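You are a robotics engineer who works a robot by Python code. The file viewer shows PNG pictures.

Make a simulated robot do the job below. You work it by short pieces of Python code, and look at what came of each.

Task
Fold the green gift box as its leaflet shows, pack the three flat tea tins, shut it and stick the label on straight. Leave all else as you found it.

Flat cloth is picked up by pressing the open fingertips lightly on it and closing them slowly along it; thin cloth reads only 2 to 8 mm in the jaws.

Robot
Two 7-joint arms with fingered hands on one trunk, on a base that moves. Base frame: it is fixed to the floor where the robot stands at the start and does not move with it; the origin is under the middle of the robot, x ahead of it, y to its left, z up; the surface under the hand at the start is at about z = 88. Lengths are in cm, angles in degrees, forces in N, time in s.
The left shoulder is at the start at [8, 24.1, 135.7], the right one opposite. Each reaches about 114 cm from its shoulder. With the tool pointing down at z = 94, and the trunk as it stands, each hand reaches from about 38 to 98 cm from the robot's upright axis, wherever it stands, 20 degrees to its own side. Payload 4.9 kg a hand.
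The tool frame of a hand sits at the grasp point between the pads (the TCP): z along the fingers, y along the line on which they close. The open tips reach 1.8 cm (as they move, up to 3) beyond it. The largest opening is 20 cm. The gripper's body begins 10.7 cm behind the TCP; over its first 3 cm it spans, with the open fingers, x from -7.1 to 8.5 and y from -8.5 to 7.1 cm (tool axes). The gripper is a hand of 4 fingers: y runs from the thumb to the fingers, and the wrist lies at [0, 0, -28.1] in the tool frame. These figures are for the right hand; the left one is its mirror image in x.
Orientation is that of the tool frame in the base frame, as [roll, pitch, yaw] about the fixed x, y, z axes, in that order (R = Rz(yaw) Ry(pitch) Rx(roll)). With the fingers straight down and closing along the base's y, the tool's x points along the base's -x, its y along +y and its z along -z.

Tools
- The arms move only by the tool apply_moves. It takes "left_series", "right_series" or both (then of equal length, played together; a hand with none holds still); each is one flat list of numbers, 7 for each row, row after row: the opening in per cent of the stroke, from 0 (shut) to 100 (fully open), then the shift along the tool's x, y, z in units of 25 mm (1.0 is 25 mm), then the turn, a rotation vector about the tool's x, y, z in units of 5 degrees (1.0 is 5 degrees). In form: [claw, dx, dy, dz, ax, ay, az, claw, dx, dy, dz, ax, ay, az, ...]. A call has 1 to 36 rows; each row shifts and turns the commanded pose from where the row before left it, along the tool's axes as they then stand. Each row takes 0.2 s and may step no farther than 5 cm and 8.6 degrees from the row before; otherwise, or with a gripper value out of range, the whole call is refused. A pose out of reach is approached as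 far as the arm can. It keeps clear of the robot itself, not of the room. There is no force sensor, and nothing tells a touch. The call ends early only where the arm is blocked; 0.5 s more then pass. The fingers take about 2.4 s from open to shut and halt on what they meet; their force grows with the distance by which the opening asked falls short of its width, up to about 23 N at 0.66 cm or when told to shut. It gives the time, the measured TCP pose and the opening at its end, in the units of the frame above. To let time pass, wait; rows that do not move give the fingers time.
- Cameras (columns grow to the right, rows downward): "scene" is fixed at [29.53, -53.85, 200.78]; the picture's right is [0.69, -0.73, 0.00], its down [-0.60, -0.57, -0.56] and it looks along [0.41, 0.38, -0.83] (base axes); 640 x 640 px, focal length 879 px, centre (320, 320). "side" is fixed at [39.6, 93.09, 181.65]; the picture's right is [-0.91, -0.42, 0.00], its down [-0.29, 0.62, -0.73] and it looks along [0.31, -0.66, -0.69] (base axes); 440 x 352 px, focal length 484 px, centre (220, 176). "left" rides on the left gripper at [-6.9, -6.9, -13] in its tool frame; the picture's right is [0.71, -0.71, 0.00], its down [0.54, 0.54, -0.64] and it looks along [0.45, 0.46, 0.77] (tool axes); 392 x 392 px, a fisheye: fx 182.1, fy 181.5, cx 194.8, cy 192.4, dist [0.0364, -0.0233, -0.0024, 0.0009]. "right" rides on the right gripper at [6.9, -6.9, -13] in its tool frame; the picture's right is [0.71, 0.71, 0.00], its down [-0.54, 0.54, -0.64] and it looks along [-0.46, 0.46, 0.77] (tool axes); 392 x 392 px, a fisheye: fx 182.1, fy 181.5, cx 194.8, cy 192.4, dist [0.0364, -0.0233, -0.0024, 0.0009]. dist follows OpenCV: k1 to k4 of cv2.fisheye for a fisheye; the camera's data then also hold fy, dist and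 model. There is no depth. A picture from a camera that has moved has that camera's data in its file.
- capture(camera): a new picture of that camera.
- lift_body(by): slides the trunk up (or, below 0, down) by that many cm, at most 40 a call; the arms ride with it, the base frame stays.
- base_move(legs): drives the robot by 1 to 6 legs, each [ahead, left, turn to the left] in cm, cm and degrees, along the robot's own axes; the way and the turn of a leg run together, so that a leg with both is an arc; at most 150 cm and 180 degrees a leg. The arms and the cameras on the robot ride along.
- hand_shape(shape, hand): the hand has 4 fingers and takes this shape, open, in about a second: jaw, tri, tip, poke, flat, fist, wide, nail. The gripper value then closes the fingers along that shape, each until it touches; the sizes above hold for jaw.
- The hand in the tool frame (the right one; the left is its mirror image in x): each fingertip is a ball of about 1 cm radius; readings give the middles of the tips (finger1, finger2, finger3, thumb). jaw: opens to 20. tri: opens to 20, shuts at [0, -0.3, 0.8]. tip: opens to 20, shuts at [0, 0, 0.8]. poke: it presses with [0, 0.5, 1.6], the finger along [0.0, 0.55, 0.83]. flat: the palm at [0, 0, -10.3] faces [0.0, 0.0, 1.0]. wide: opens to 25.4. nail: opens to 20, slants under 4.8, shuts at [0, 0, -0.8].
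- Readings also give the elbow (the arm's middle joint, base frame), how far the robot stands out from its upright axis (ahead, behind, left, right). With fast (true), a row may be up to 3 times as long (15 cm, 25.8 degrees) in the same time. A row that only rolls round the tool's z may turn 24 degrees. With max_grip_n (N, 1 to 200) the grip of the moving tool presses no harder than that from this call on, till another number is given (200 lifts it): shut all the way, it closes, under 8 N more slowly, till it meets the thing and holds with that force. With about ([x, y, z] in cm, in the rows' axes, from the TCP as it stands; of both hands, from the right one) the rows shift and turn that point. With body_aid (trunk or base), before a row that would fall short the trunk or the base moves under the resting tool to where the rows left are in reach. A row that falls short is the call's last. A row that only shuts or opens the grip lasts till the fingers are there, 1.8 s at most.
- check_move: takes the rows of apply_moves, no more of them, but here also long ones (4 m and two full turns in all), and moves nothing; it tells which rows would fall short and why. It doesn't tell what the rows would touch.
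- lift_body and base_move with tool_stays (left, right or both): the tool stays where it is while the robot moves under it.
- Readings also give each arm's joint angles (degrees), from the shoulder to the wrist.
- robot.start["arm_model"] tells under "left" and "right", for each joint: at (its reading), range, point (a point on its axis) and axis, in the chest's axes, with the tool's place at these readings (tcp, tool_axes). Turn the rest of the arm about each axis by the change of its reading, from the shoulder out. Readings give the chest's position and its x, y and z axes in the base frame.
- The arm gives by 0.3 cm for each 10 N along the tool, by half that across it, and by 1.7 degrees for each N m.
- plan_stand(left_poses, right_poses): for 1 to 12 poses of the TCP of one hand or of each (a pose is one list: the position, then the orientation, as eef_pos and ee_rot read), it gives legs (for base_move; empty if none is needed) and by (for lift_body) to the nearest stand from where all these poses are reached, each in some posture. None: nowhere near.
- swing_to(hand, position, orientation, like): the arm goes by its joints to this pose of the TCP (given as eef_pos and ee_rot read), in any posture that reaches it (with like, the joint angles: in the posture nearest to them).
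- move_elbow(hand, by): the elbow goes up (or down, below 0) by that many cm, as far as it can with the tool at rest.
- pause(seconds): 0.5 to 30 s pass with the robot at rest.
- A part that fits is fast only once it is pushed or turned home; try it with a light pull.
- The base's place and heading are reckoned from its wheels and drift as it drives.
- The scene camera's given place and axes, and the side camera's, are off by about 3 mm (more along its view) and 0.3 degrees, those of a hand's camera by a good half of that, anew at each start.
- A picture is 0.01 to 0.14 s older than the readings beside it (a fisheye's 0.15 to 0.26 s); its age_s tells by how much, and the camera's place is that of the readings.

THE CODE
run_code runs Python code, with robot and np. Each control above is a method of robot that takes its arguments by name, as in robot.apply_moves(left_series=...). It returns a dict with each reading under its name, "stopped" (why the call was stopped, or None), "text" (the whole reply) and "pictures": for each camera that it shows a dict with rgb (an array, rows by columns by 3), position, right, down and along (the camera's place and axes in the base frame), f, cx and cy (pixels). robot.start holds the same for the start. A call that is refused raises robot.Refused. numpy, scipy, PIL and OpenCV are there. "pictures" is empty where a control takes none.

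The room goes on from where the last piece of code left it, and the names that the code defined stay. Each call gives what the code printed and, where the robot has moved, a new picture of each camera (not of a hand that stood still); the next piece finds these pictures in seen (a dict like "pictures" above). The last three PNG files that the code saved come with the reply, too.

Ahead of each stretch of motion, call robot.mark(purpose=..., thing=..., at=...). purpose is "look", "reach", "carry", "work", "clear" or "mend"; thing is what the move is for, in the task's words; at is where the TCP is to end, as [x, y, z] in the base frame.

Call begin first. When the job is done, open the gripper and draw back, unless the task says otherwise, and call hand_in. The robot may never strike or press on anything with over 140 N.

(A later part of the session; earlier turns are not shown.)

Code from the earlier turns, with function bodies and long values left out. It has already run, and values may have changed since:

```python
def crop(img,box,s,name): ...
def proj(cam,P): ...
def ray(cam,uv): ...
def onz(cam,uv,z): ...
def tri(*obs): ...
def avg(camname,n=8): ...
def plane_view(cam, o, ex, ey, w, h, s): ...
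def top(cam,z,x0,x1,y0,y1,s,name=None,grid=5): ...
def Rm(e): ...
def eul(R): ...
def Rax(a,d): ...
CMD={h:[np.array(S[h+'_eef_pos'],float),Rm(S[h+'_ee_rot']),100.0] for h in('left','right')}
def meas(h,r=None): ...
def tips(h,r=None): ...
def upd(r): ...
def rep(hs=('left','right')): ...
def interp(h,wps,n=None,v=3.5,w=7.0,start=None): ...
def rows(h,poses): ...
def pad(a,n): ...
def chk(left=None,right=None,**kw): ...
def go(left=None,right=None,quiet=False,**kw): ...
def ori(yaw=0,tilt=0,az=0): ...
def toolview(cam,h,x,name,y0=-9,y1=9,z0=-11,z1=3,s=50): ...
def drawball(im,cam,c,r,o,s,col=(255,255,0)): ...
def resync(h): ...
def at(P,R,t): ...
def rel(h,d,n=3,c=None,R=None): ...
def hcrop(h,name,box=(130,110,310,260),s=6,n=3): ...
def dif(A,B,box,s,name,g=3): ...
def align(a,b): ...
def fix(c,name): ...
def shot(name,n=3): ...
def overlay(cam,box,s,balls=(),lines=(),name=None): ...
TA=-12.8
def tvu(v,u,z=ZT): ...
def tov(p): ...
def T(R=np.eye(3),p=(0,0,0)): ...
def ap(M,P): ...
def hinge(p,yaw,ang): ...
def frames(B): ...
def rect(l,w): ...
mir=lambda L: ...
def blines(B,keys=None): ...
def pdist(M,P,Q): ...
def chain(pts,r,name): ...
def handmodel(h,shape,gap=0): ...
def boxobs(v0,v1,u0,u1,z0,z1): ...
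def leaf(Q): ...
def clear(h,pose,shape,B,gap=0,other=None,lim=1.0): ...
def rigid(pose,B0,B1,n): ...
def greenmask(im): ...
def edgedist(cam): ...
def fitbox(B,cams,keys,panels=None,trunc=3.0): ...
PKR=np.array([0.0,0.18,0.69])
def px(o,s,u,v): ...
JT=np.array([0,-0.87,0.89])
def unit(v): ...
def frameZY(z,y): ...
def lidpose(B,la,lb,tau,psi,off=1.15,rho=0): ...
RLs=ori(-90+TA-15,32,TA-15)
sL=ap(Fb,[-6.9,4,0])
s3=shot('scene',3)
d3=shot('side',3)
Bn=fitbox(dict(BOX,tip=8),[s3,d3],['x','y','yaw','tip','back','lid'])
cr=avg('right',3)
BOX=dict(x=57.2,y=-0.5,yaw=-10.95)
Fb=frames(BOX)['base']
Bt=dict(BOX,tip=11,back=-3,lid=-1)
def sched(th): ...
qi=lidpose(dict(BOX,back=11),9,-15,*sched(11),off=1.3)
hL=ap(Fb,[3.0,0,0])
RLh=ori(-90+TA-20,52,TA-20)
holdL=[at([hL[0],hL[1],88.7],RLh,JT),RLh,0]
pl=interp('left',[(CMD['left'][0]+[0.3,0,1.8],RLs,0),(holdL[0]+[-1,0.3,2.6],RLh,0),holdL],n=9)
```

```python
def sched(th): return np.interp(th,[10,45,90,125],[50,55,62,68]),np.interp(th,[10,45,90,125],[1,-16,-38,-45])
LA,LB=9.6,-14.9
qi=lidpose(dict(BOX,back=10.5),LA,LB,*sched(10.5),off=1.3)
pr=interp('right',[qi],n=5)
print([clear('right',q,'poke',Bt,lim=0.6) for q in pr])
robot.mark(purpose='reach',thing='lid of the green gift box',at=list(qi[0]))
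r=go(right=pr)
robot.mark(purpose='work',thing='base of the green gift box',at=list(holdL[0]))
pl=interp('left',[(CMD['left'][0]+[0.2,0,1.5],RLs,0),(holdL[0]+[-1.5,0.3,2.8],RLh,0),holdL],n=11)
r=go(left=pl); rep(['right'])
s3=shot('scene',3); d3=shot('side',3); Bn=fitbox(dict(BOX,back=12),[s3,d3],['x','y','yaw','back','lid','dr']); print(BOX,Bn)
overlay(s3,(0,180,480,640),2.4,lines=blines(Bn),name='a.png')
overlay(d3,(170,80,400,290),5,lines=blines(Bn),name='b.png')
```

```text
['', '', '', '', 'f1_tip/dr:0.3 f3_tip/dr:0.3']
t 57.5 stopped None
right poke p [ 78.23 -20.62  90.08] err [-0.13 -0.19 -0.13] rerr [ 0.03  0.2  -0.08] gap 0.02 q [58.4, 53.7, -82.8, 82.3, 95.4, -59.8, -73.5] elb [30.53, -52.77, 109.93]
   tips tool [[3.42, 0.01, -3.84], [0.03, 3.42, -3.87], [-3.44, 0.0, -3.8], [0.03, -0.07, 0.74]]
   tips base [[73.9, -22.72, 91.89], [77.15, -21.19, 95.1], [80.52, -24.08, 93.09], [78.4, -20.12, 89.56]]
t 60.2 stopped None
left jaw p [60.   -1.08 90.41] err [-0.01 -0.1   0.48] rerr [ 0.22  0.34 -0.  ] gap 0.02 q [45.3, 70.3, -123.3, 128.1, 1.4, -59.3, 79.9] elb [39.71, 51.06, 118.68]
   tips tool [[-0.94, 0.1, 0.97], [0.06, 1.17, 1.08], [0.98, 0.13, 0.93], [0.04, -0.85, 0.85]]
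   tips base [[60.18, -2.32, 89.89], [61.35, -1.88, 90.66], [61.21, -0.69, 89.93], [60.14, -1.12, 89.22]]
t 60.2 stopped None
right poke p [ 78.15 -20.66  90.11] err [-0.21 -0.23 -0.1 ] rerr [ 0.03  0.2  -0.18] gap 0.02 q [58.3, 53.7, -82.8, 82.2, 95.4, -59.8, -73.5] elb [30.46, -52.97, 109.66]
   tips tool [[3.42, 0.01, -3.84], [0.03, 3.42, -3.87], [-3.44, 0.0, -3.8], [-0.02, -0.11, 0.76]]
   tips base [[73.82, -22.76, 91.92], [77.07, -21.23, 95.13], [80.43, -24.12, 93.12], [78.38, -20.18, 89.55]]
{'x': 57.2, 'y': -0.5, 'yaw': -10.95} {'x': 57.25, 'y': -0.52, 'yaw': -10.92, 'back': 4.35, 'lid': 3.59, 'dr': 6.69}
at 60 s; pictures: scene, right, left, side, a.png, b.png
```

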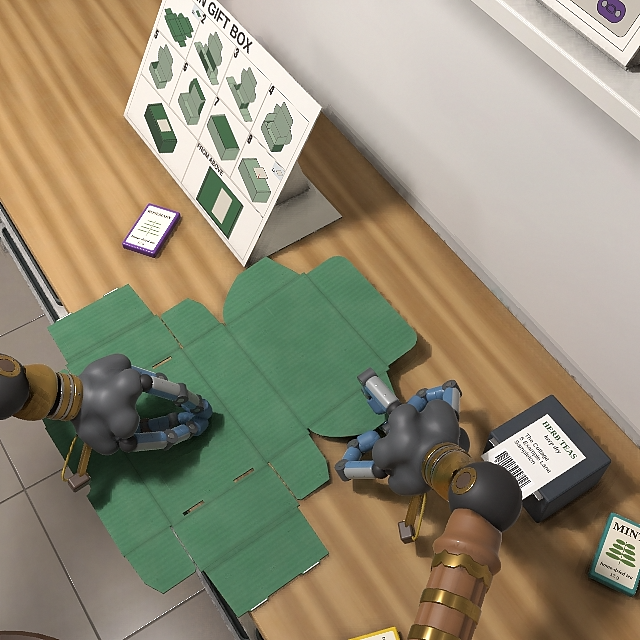

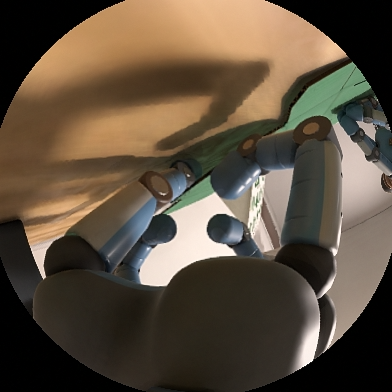

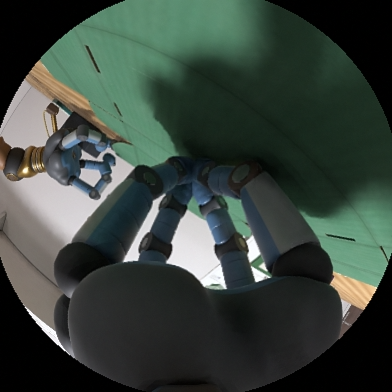

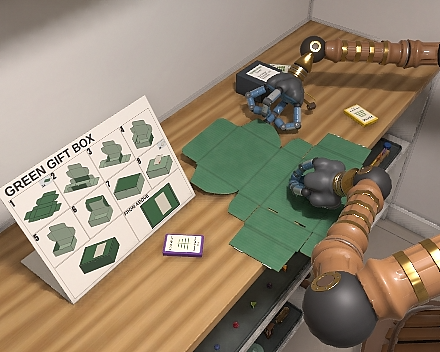

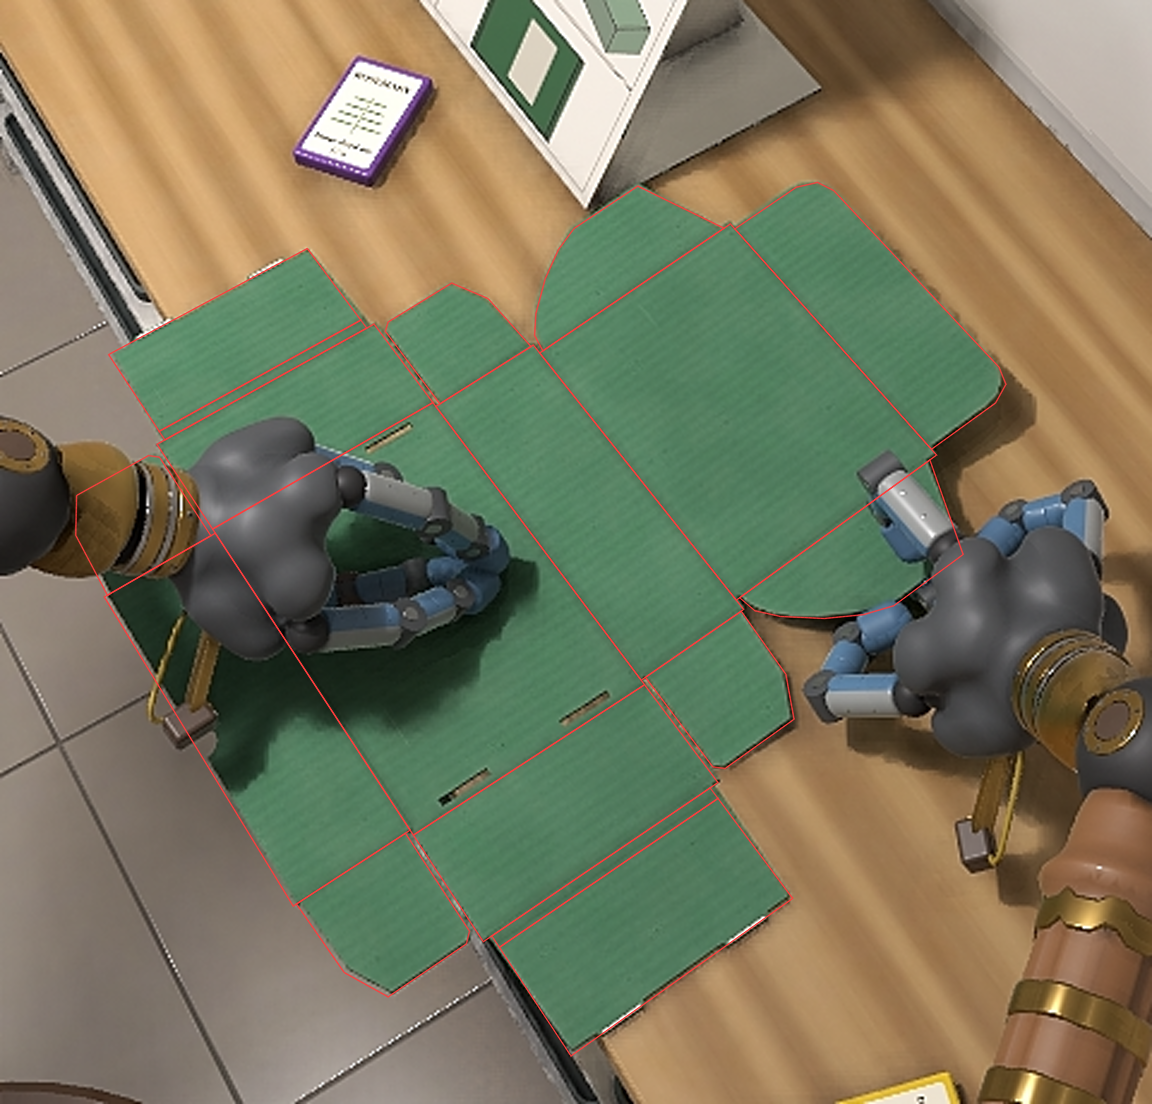

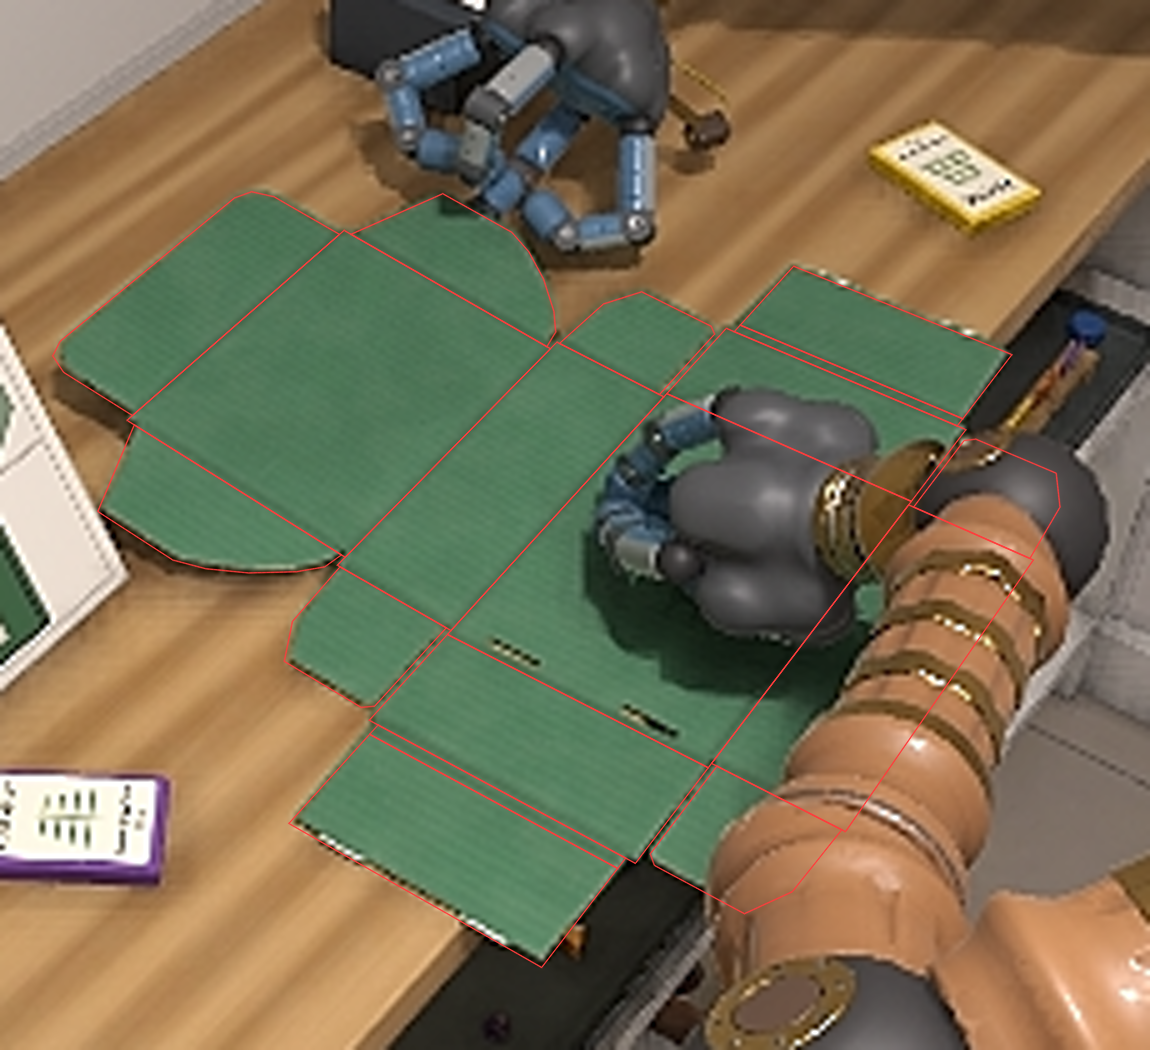

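```python
def arcR(ths,off=1.3): return [lidpose(dict(BOX,back=th),LA,LB,*sched(th),off=off) for th in ths]
pr=arcR([13,18,24,30,36,42,47,50])
robot.mark(purpose='work',thing='back wall of the green gift box',at=list(arcR([100])[0][0]))
r=go(right=pr); rep(['left'])
def look(B,keys,sbox=(0,150,480,640),dbox=(150,20,400,290),panels=None):
    global s3,d3
    s3=shot('scene',3); d3=shot('side',3); Bn=fitbox(B,[s3,d3],keys,panels) if keys else B; print(Bn)
    overlay(s3,sbox,1150/max(sbox[2]-sbox[0],sbox[3]-sbox[1]),lines=blines(Bn),name='a.png')
    overlay(d3,dbox,1100/max(dbox[2]-dbox[0],dbox[3]-dbox[1]),lines=blines(Bn),name='b.png'); return Bn
Bn=look(dict(BOX,back=40,lid=8,dr=12),['x','y','yaw','back','lid','dr'])
```

```text
t 62.3 stopped None
right poke p [ 73.47 -19.62 100.64] err [ 0.01 -0.15  0.09] rerr [-0.12 -0.13 -0.13] gap 0.02 q [69.7, 53.3, -84.2, 104.9, 86.2, -56.1, -99.2] elb [24.51, -56.59, 109.17]
   tips tool [[3.42, 0.01, -3.84], [0.03, 3.42, -3.87], [-3.44, 0.0, -3.8], [0.0, 0.06, 0.83]]
   tips base [[69.64, -23.04, 100.31], [69.7, -20.12, 104.14], [74.17, -21.68, 105.28], [73.77, -18.98, 100.2]]
t 62.3 stopped None
left jaw p [60.01 -1.09 90.41] err [ 0.   -0.11  0.48] rerr [ 0.33  0.5  -0.1 ] gap 0.02 q [45.3, 70.4, -123.2, 128.1, 1.6, -59.3, 79.9] elb [39.61, 50.9, 118.36]
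   tips tool [[-0.94, 0.1, 0.97], [0.06, 1.17, 1.08], [0.98, 0.13, 0.93], [0.04, -0.85, 0.85]]
   tips base [[60.19, -2.32, 89.88], [61.36, -1.89, 90.65], [61.22, -0.71, 89.93], [60.14, -1.13, 89.22]]
{'x': 57.22, 'y': -0.57, 'yaw': -10.96, 'back': 39.58, 'lid': 11.44, 'dr': 10.99}
at 62 s; pictures: scene, right, side, a.png, b.png
```

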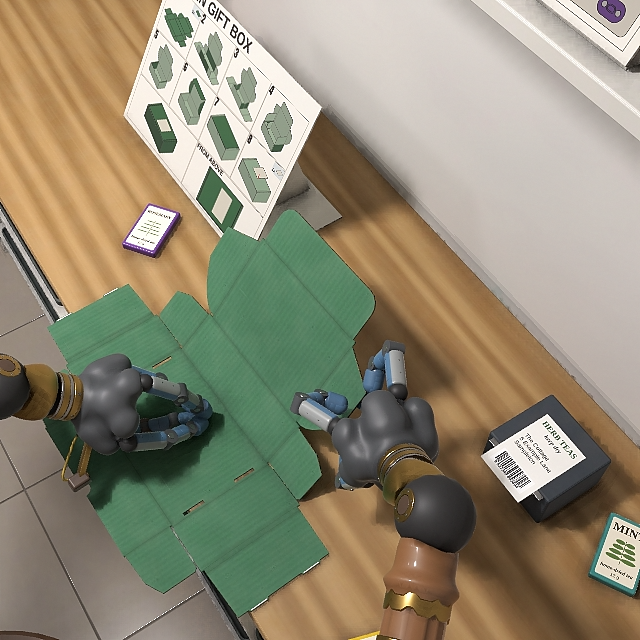

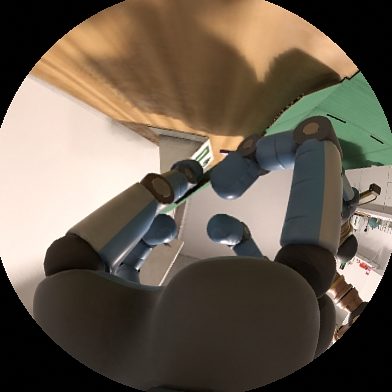

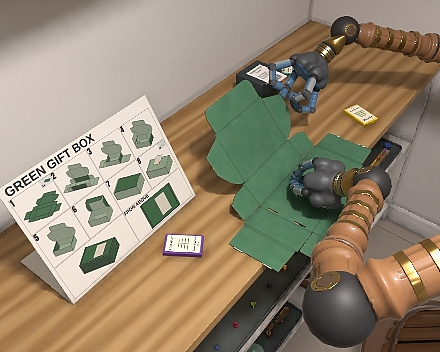

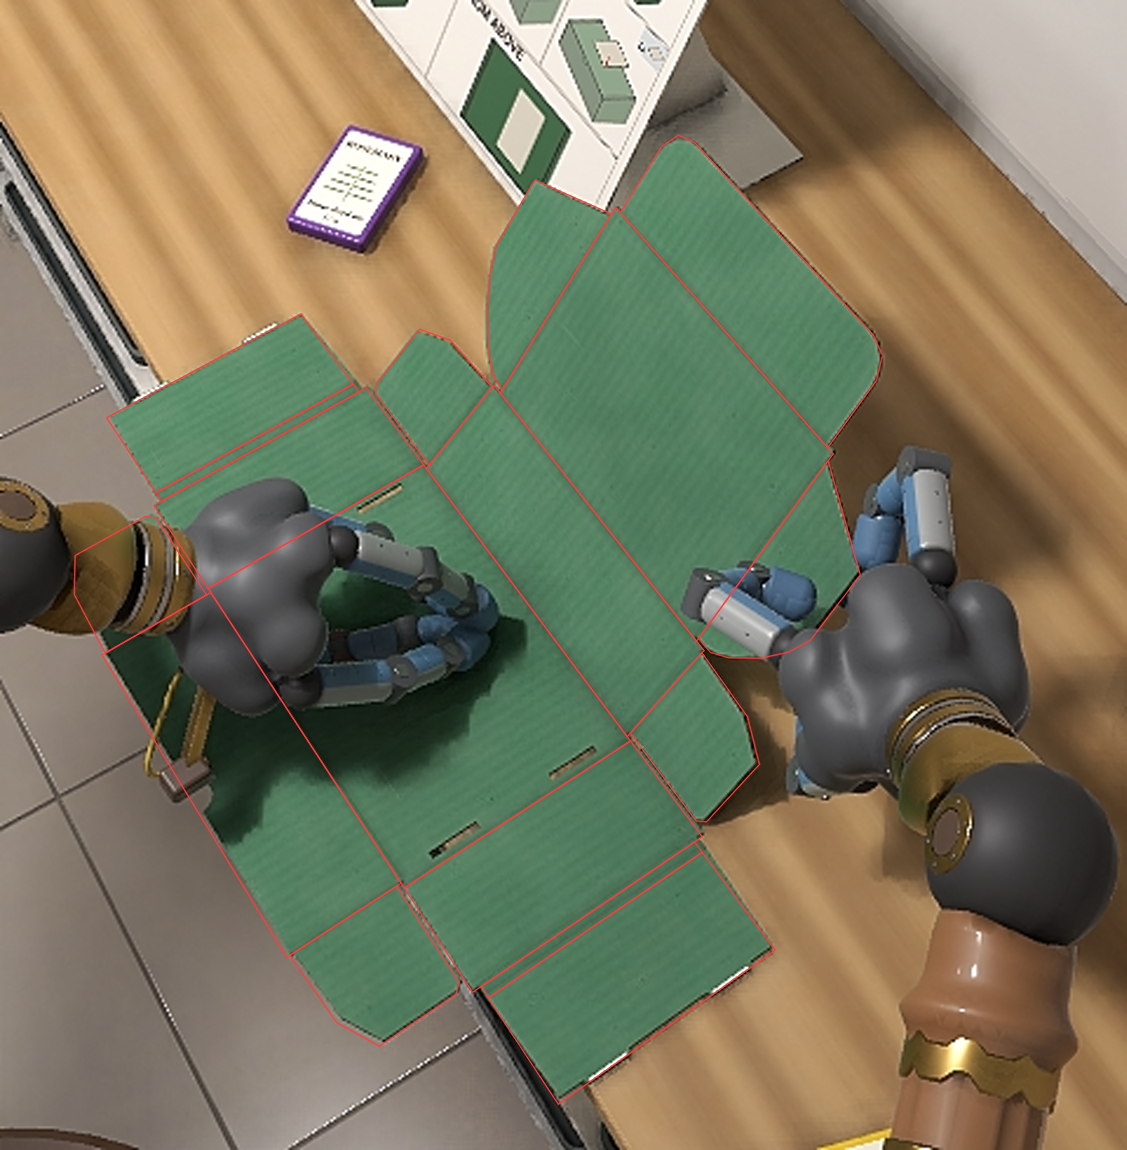

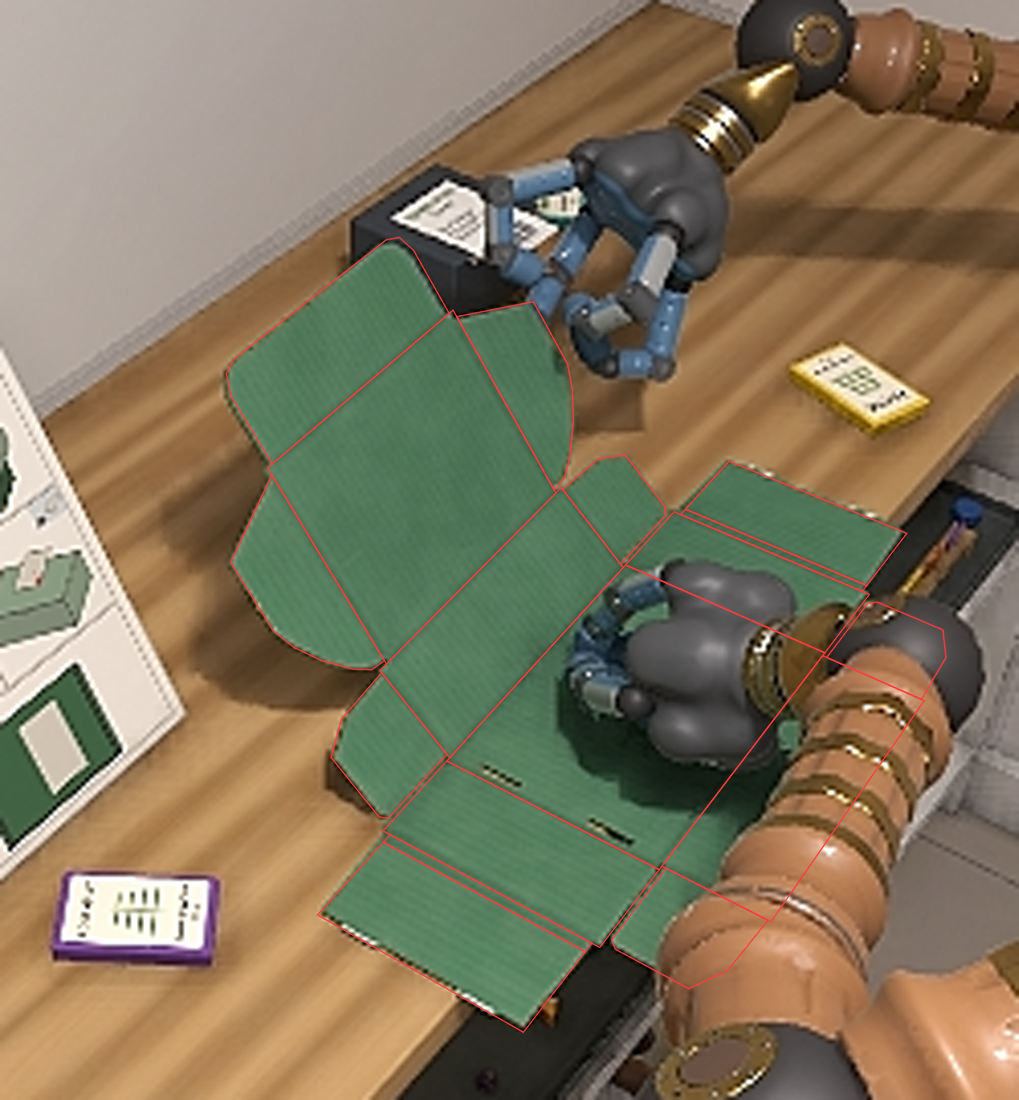

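```python
print(clear('left',CMD['left'],'jaw',dict(BOX,back=110,lid=12),lim=1.5))
print(clear('right',arcR([120])[0],'poke',dict(BOX,back=110,lid=12,dr=11),other=('left',CMD['left'],'jaw',0),lim=1.0))
pr=arcR([53,59,65,71,77,83,89,95,101,106,110,112])
r=go(right=pr); rep(['left'])
Bn=look(dict(BOX,back=101,lid=12,dr=12),['x','y','yaw','back','lid','dr'])
```

```text
f1_tip/base:0.2 f2_tip/base:1.0 f3_tip/base:0.2 th/base:0.3 th_tip/base:-0.6 f2/lid:1.2 body/lid:1.0 f1_tip/table:0.4 f2_tip/table:1.2 f3_tip/table:0.4 th/table:0.5 th_tip/table:-0.4
th/dr:0.3 th_tip/dr:-0.0
t 65.9 stopped None
right poke p [ 56.62 -16.04 104.7 ] err [0.08 0.04 0.02] rerr [-0.09 -0.12 -0.25] gap 0.02 q [99.7, 51.4, -115.6, 143.9, 34.5, -43.3, -117.6] elb [6.14, -58.09, 106.45]
   tips tool [[3.42, 0.01, -3.84], [0.03, 3.42, -3.87], [-3.44, 0.0, -3.8], [0.0, -0.05, 0.75]]
   tips base [[54.29, -20.56, 103.95], [51.51, -16.65, 104.24], [53.35, -15.63, 108.63], [57.2, -15.66, 104.42]]
t 65.9 stopped None
left jaw p [60.02 -1.09 90.41] err [ 0.01 -0.11  0.48] rerr [ 0.33  0.5  -0.1 ] gap 0.02 q [45.2, 70.5, -123.1, 127.9, 1.7, -59.1, 79.9] elb [39.61, 50.9, 118.36]
   tips tool [[-0.94, 0.1, 0.97], [0.06, 1.17, 1.08], [0.98, 0.13, 0.93], [0.04, -0.85, 0.85]]
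   tips base [[60.2, -2.32, 89.88], [61.37, -1.89, 90.65], [61.23, -0.71, 89.93], [60.15, -1.13, 89.22]]
{'x': 57.3, 'y': -0.62, 'yaw': -10.85, 'back': 102.64, 'lid': 11.03, 'dr': 7.05}
at 66 s; pictures: scene, right, side, a.png, b.png
```

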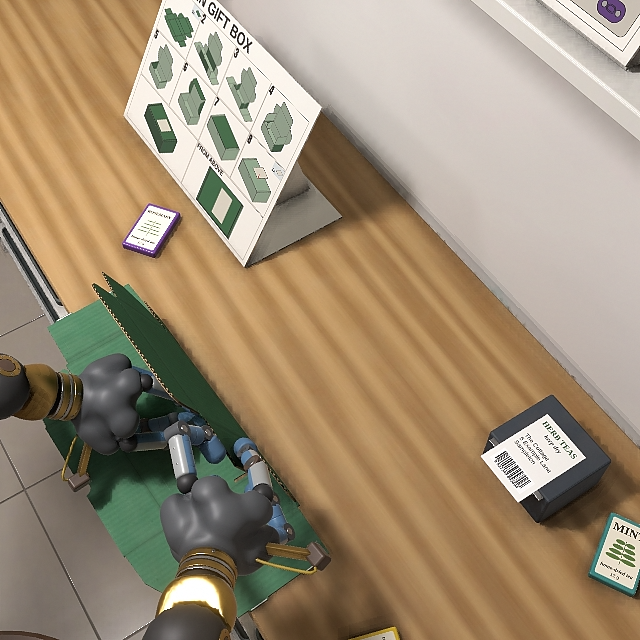

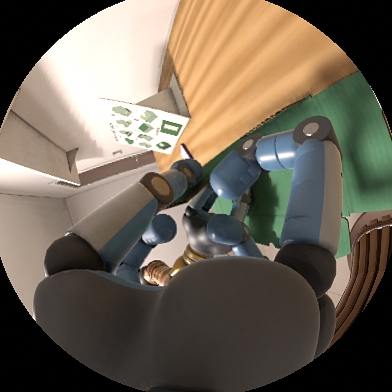

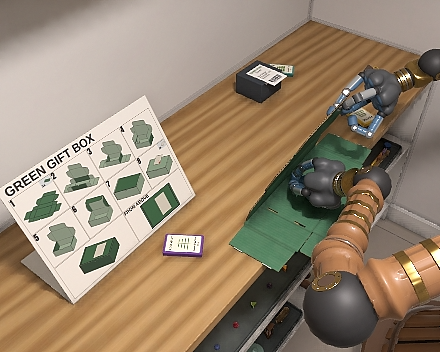

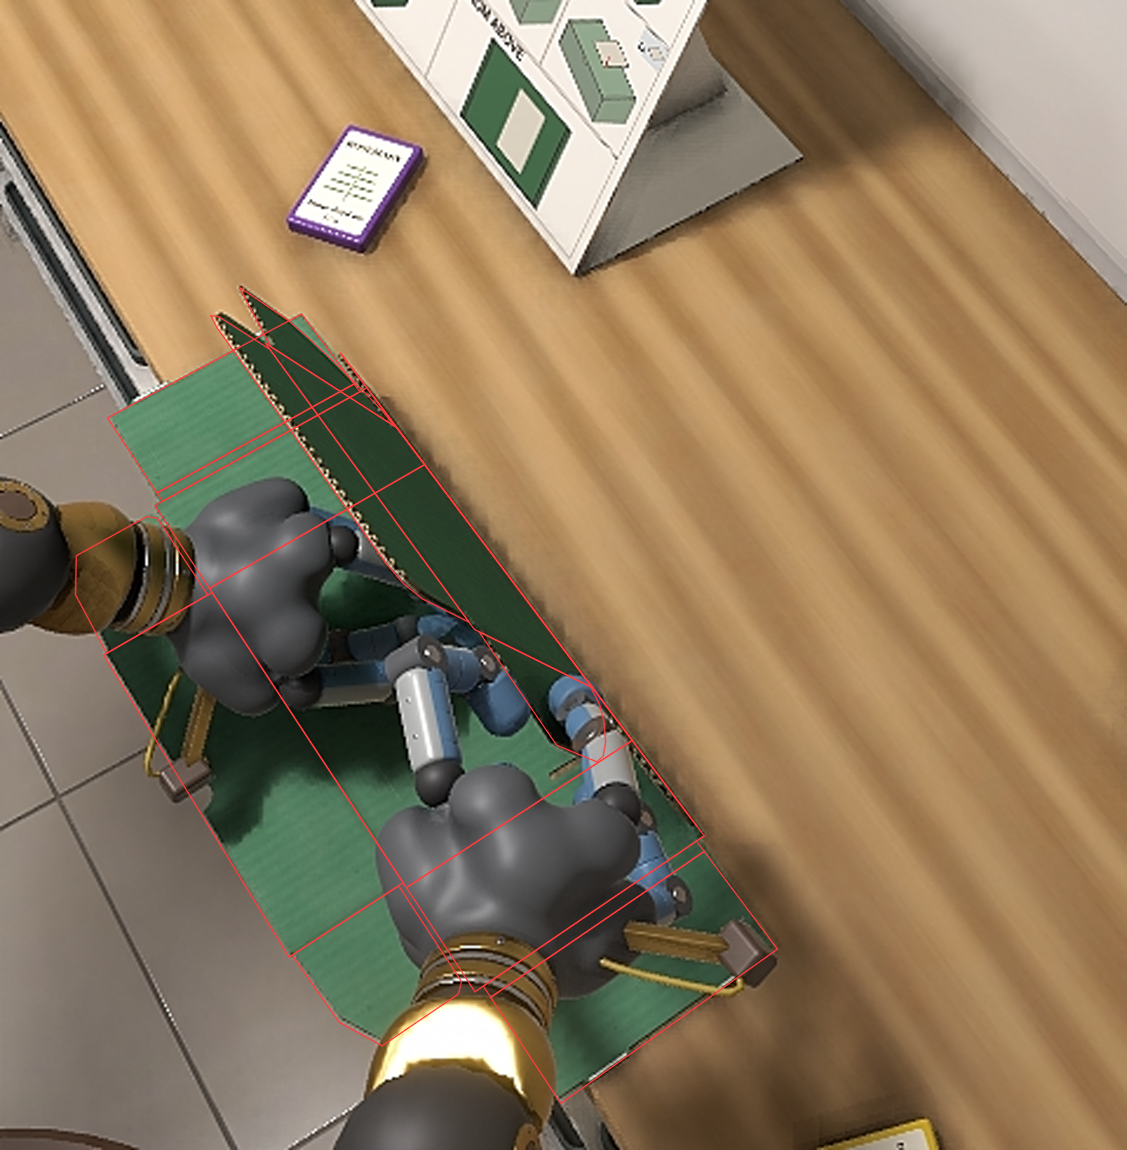

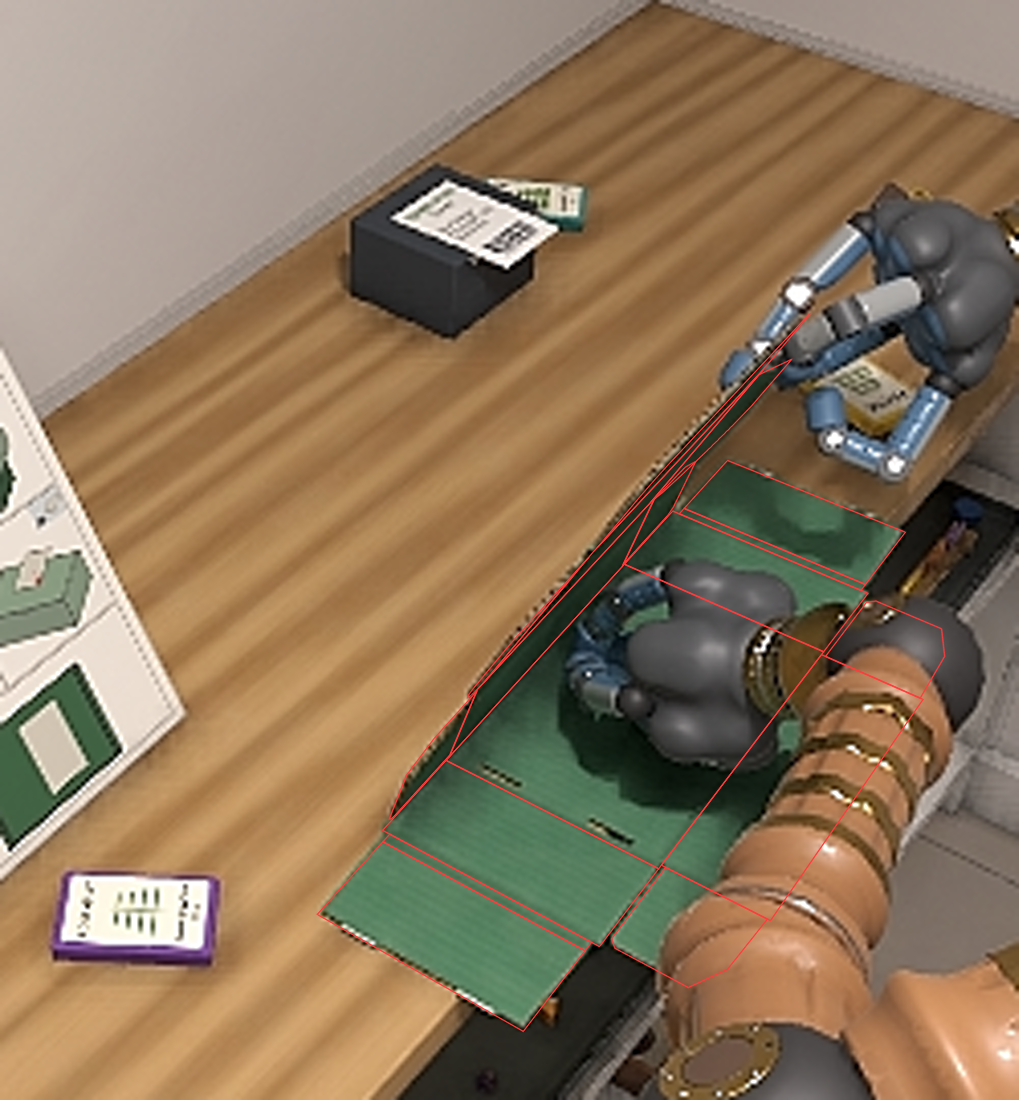

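```python
Rk=CMD['right'][1]
def arcfix(ths,R): return [[at(ap(frames(dict(BOX,back=th))['lid'],[LA,LB,-1.3]),R,PKR),R,100] for th in ths]
pr=arcfix([114.5,116.5,117,117,114],Rk)+arcR([109,103,97,91,86,84])
r=go(right=pr)
Bn=look(dict(BOX,back=88,lid=1,dr=1),['back','lid','dr'])
```

```text
t 68.7 stopped None
right poke p [ 64.75 -17.83 105.23] err [ 0.01 -0.12  0.02] rerr [-0.3   0.02 -0.09] gap 0.02 q [80.4, 65.6, -99.2, 128.8, 64.5, -41.9, -102.2] elb [18.8, -63.26, 116.57]
   tips tool [[3.42, 0.01, -3.84], [0.03, 3.42, -3.87], [-3.44, 0.0, -3.8], [0.0, -0.05, 0.75]]
   tips base [[61.94, -22.09, 104.58], [59.83, -18.32, 106.71], [63.3, -18.28, 110.13], [65.21, -17.39, 104.82]]
{'x': 57.2, 'y': -0.5, 'yaw': -10.95, 'back': 79.61, 'lid': 4.0, 'dr': 0.83}
at 69 s; pictures: scene, right, side, a.png, b.png
```

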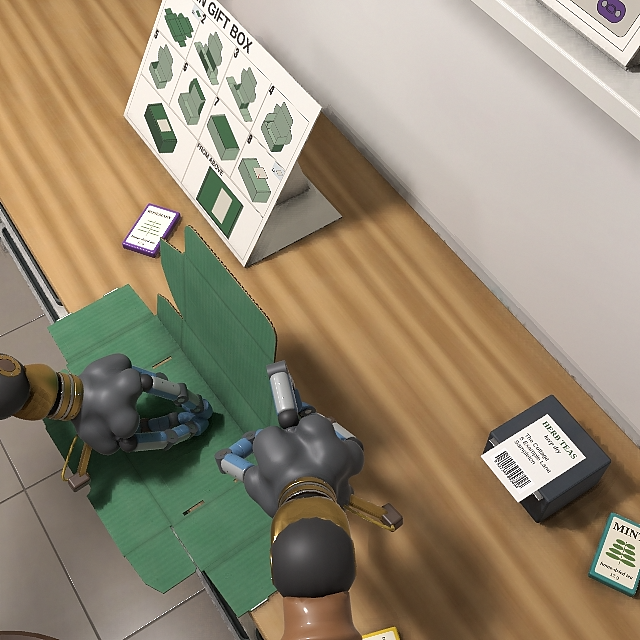

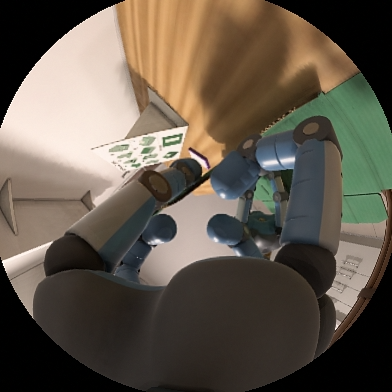

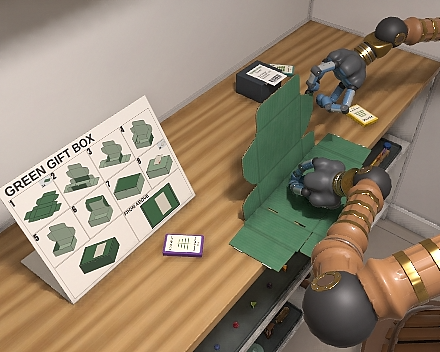

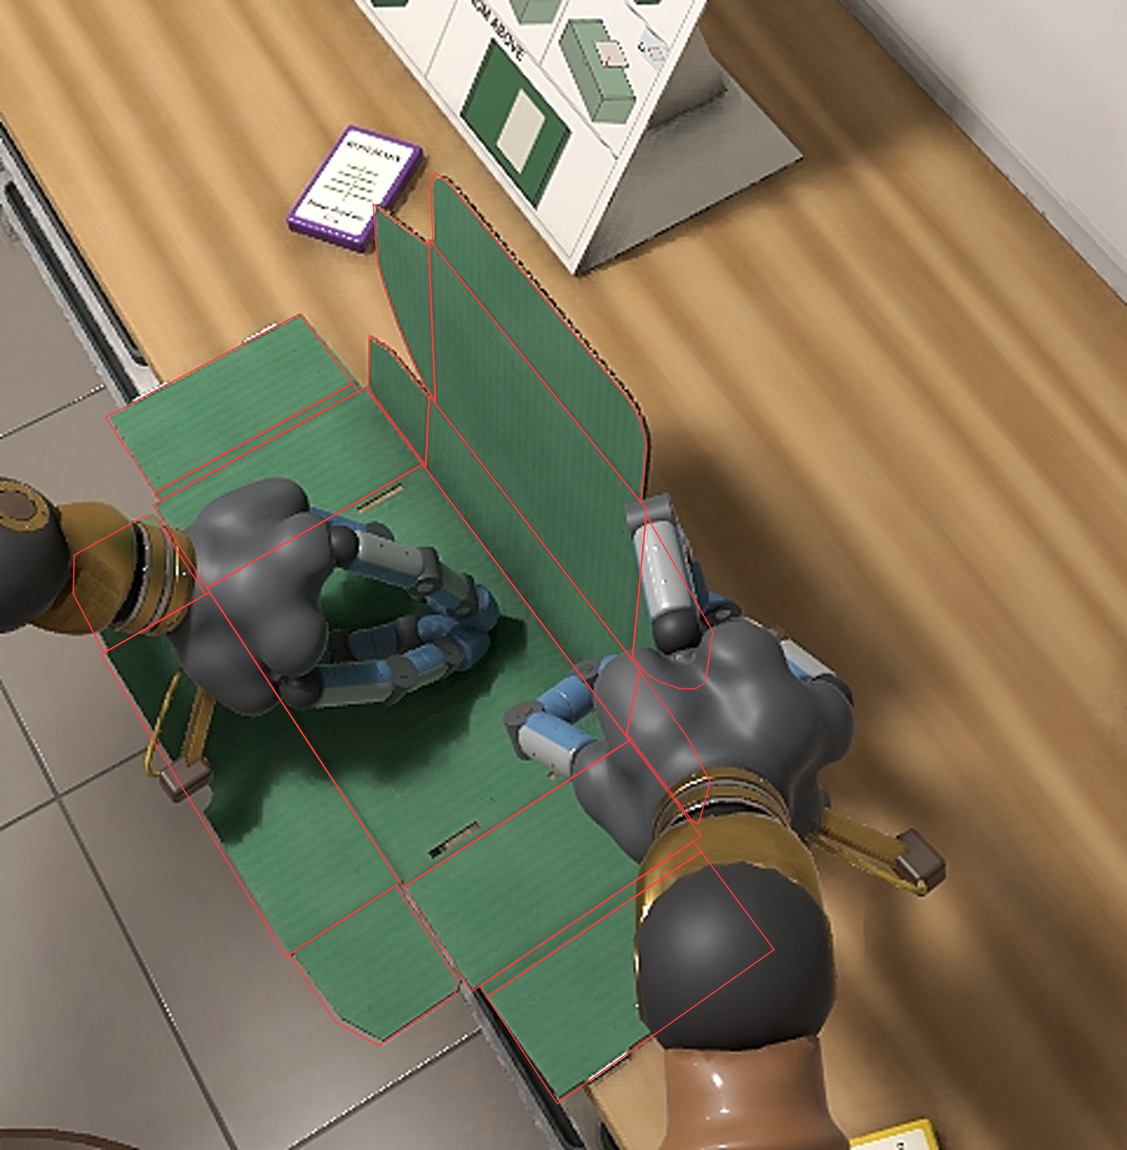

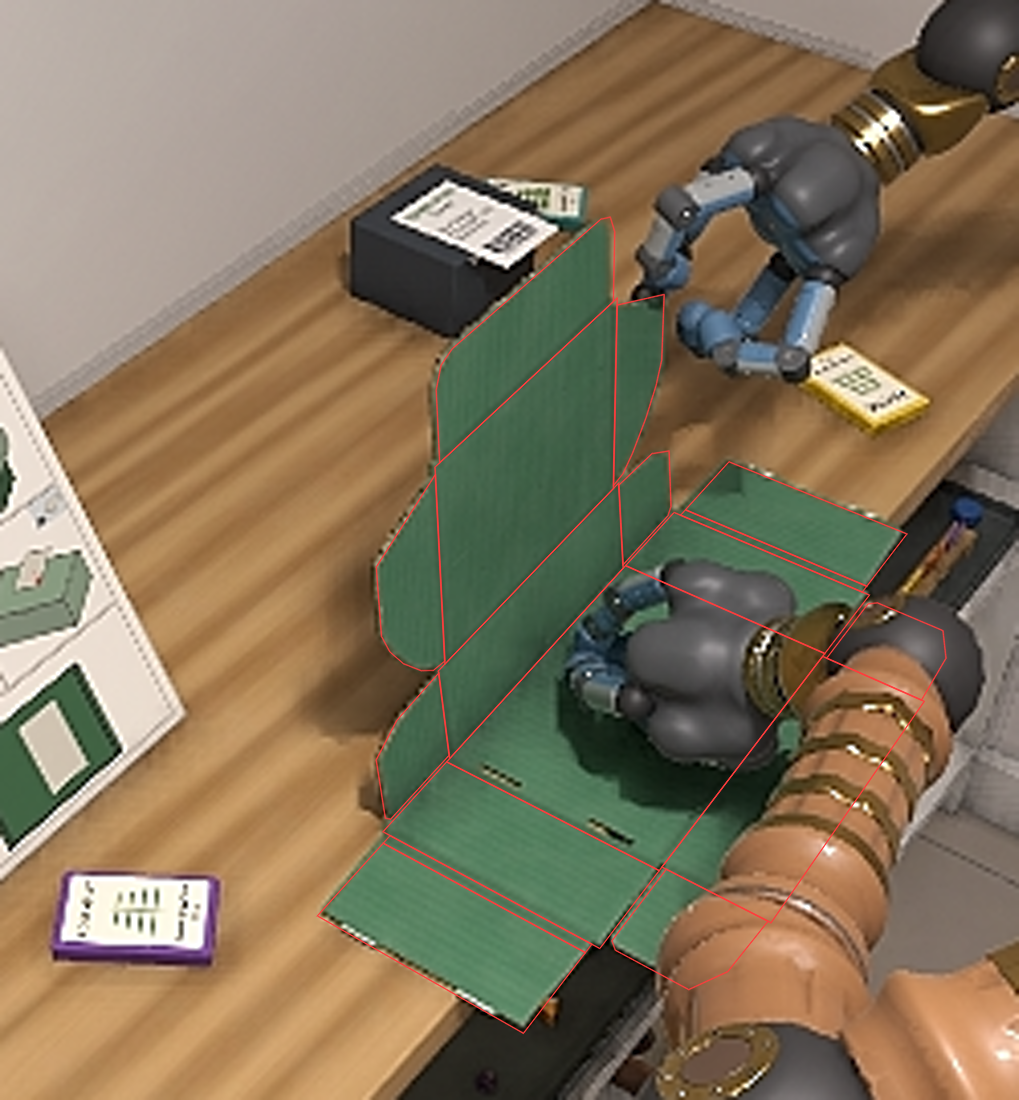

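```python
print(ap(np.linalg.inv(frames(Bn)['lid']),tips('right')[3]))
cr=avg('right',3); overlay(cr,(130,110,290,270),7,balls=[tips('right')[3]],lines=blines(Bn,['lid','dr','back']),name='a.png')
crop(cr['rgb'],(130,110,290,270),7,'b.png')
```

```text
[  9.68 -15.07  -0.94]
at 69 s; pictures: a.png, b.png
```

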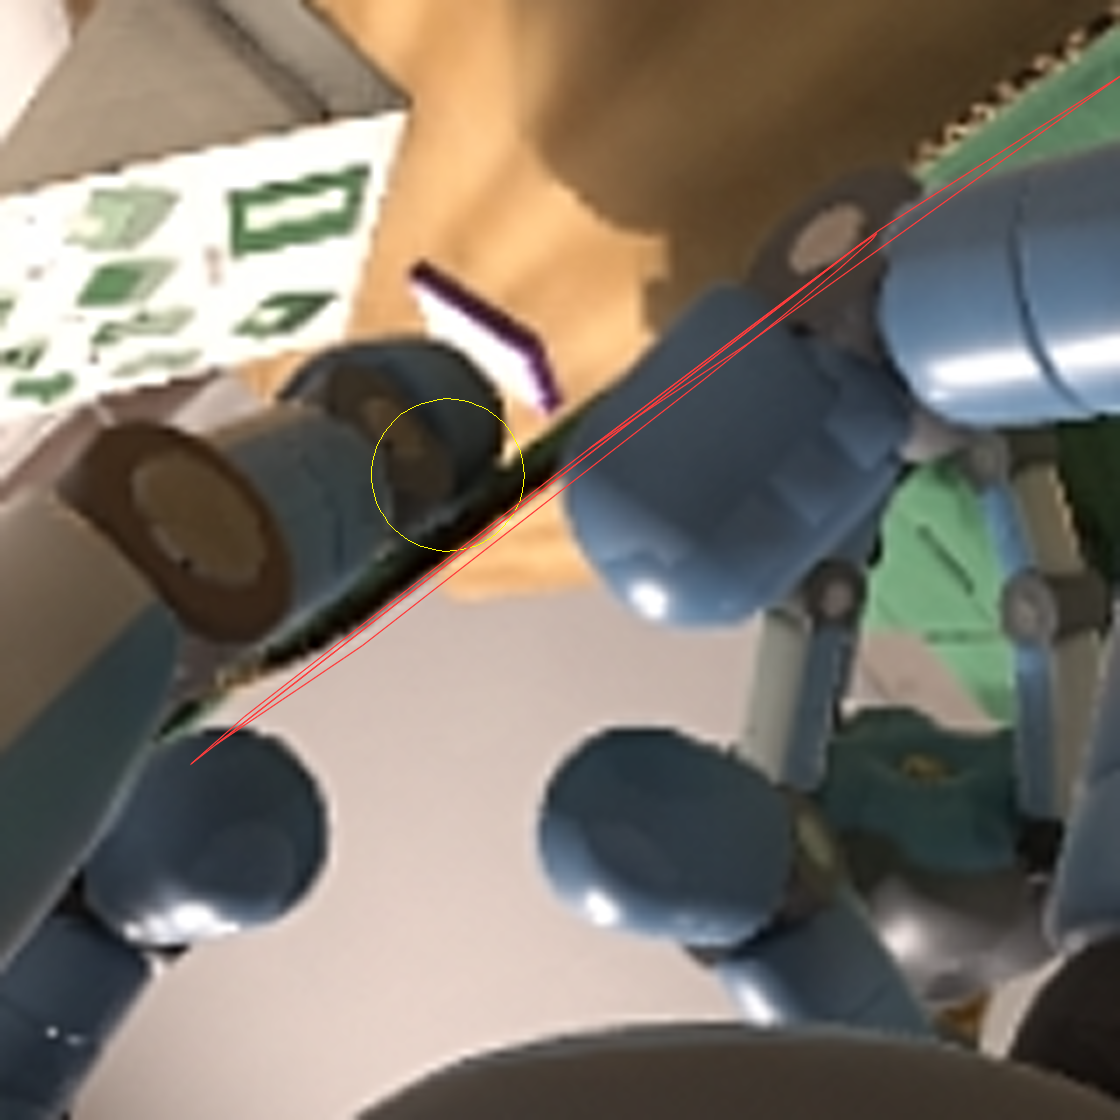

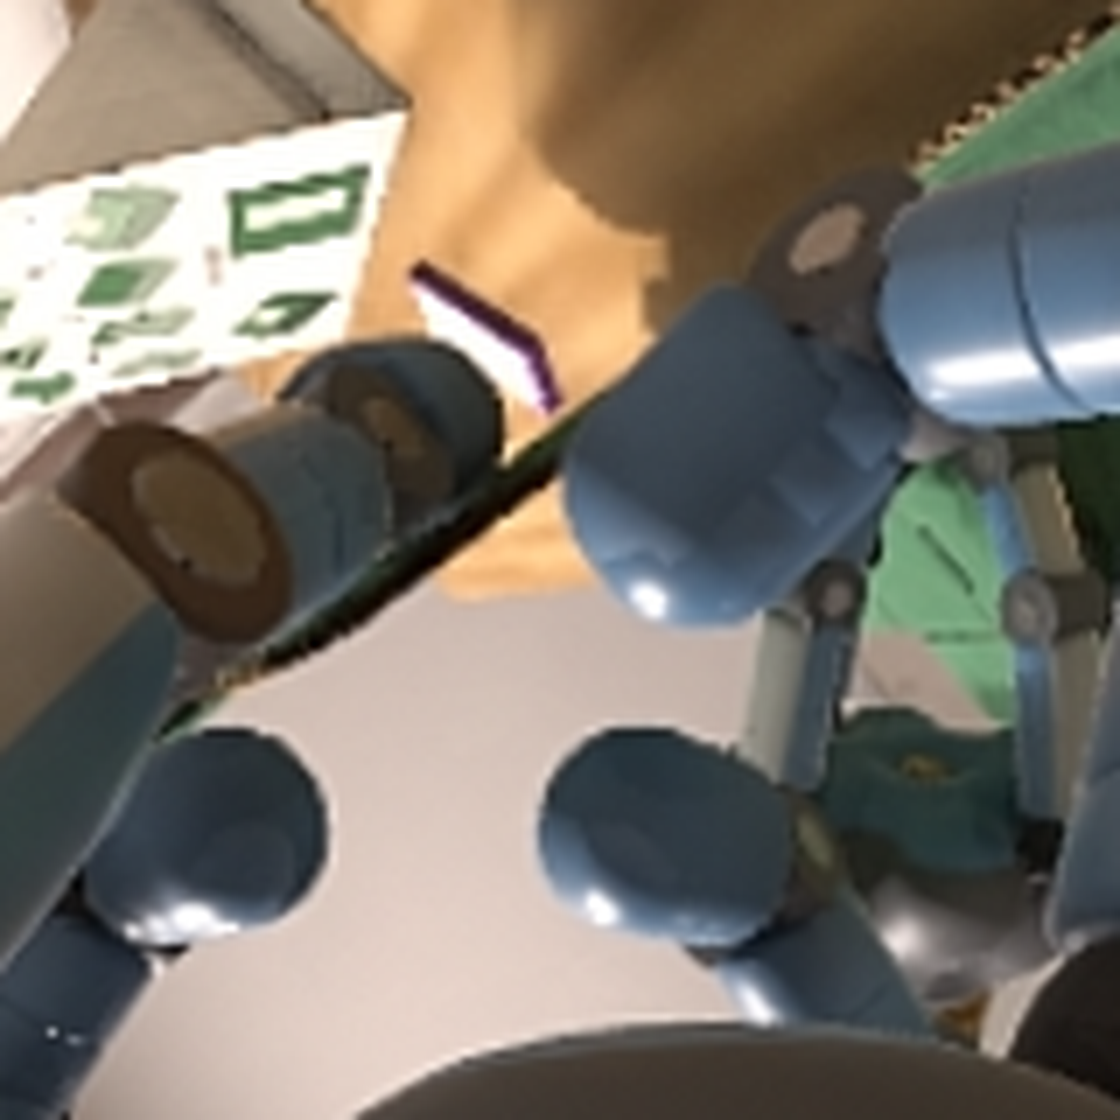

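```python
r=go(right=arcR([81,76,71,68]))
Bn=look(dict(BOX,back=72,lid=1,dr=1),['back','lid','dr'])
print(ap(np.linalg.inv(frames(Bn)['lid']),tips('right')[3]))
cr=avg('right',3); crop(cr['rgb'],(130,110,290,270),5,'c.png')
```

```text
t 70.0 stopped None
right poke p [ 69.   -18.67 103.65] err [-0.19 -0.06 -0.03] rerr [-0.06 -0.03 -0.1 ] gap 0.02 q [75.6, 65.2, -95.8, 117.3, 81.9, -42.0, -103.4] elb [22.15, -62.02, 116.45]
   tips tool [[3.42, 0.01, -3.84], [0.03, 3.42, -3.87], [-3.44, 0.0, -3.8], [0.0, -0.05, 0.75]]
   tips base [[65.75, -22.59, 102.98], [64.49, -19.18, 106.12], [68.61, -19.92, 108.61], [69.4, -18.19, 103.23]]
{'x': 57.2, 'y': -0.5, 'yaw': -10.95, 'back': 64.04, 'lid': 3.62, 'dr': 1.51}
[  9.56 -15.05  -0.81]
at 70 s; pictures: scene, right, side, a.png, b.png, c.png
```

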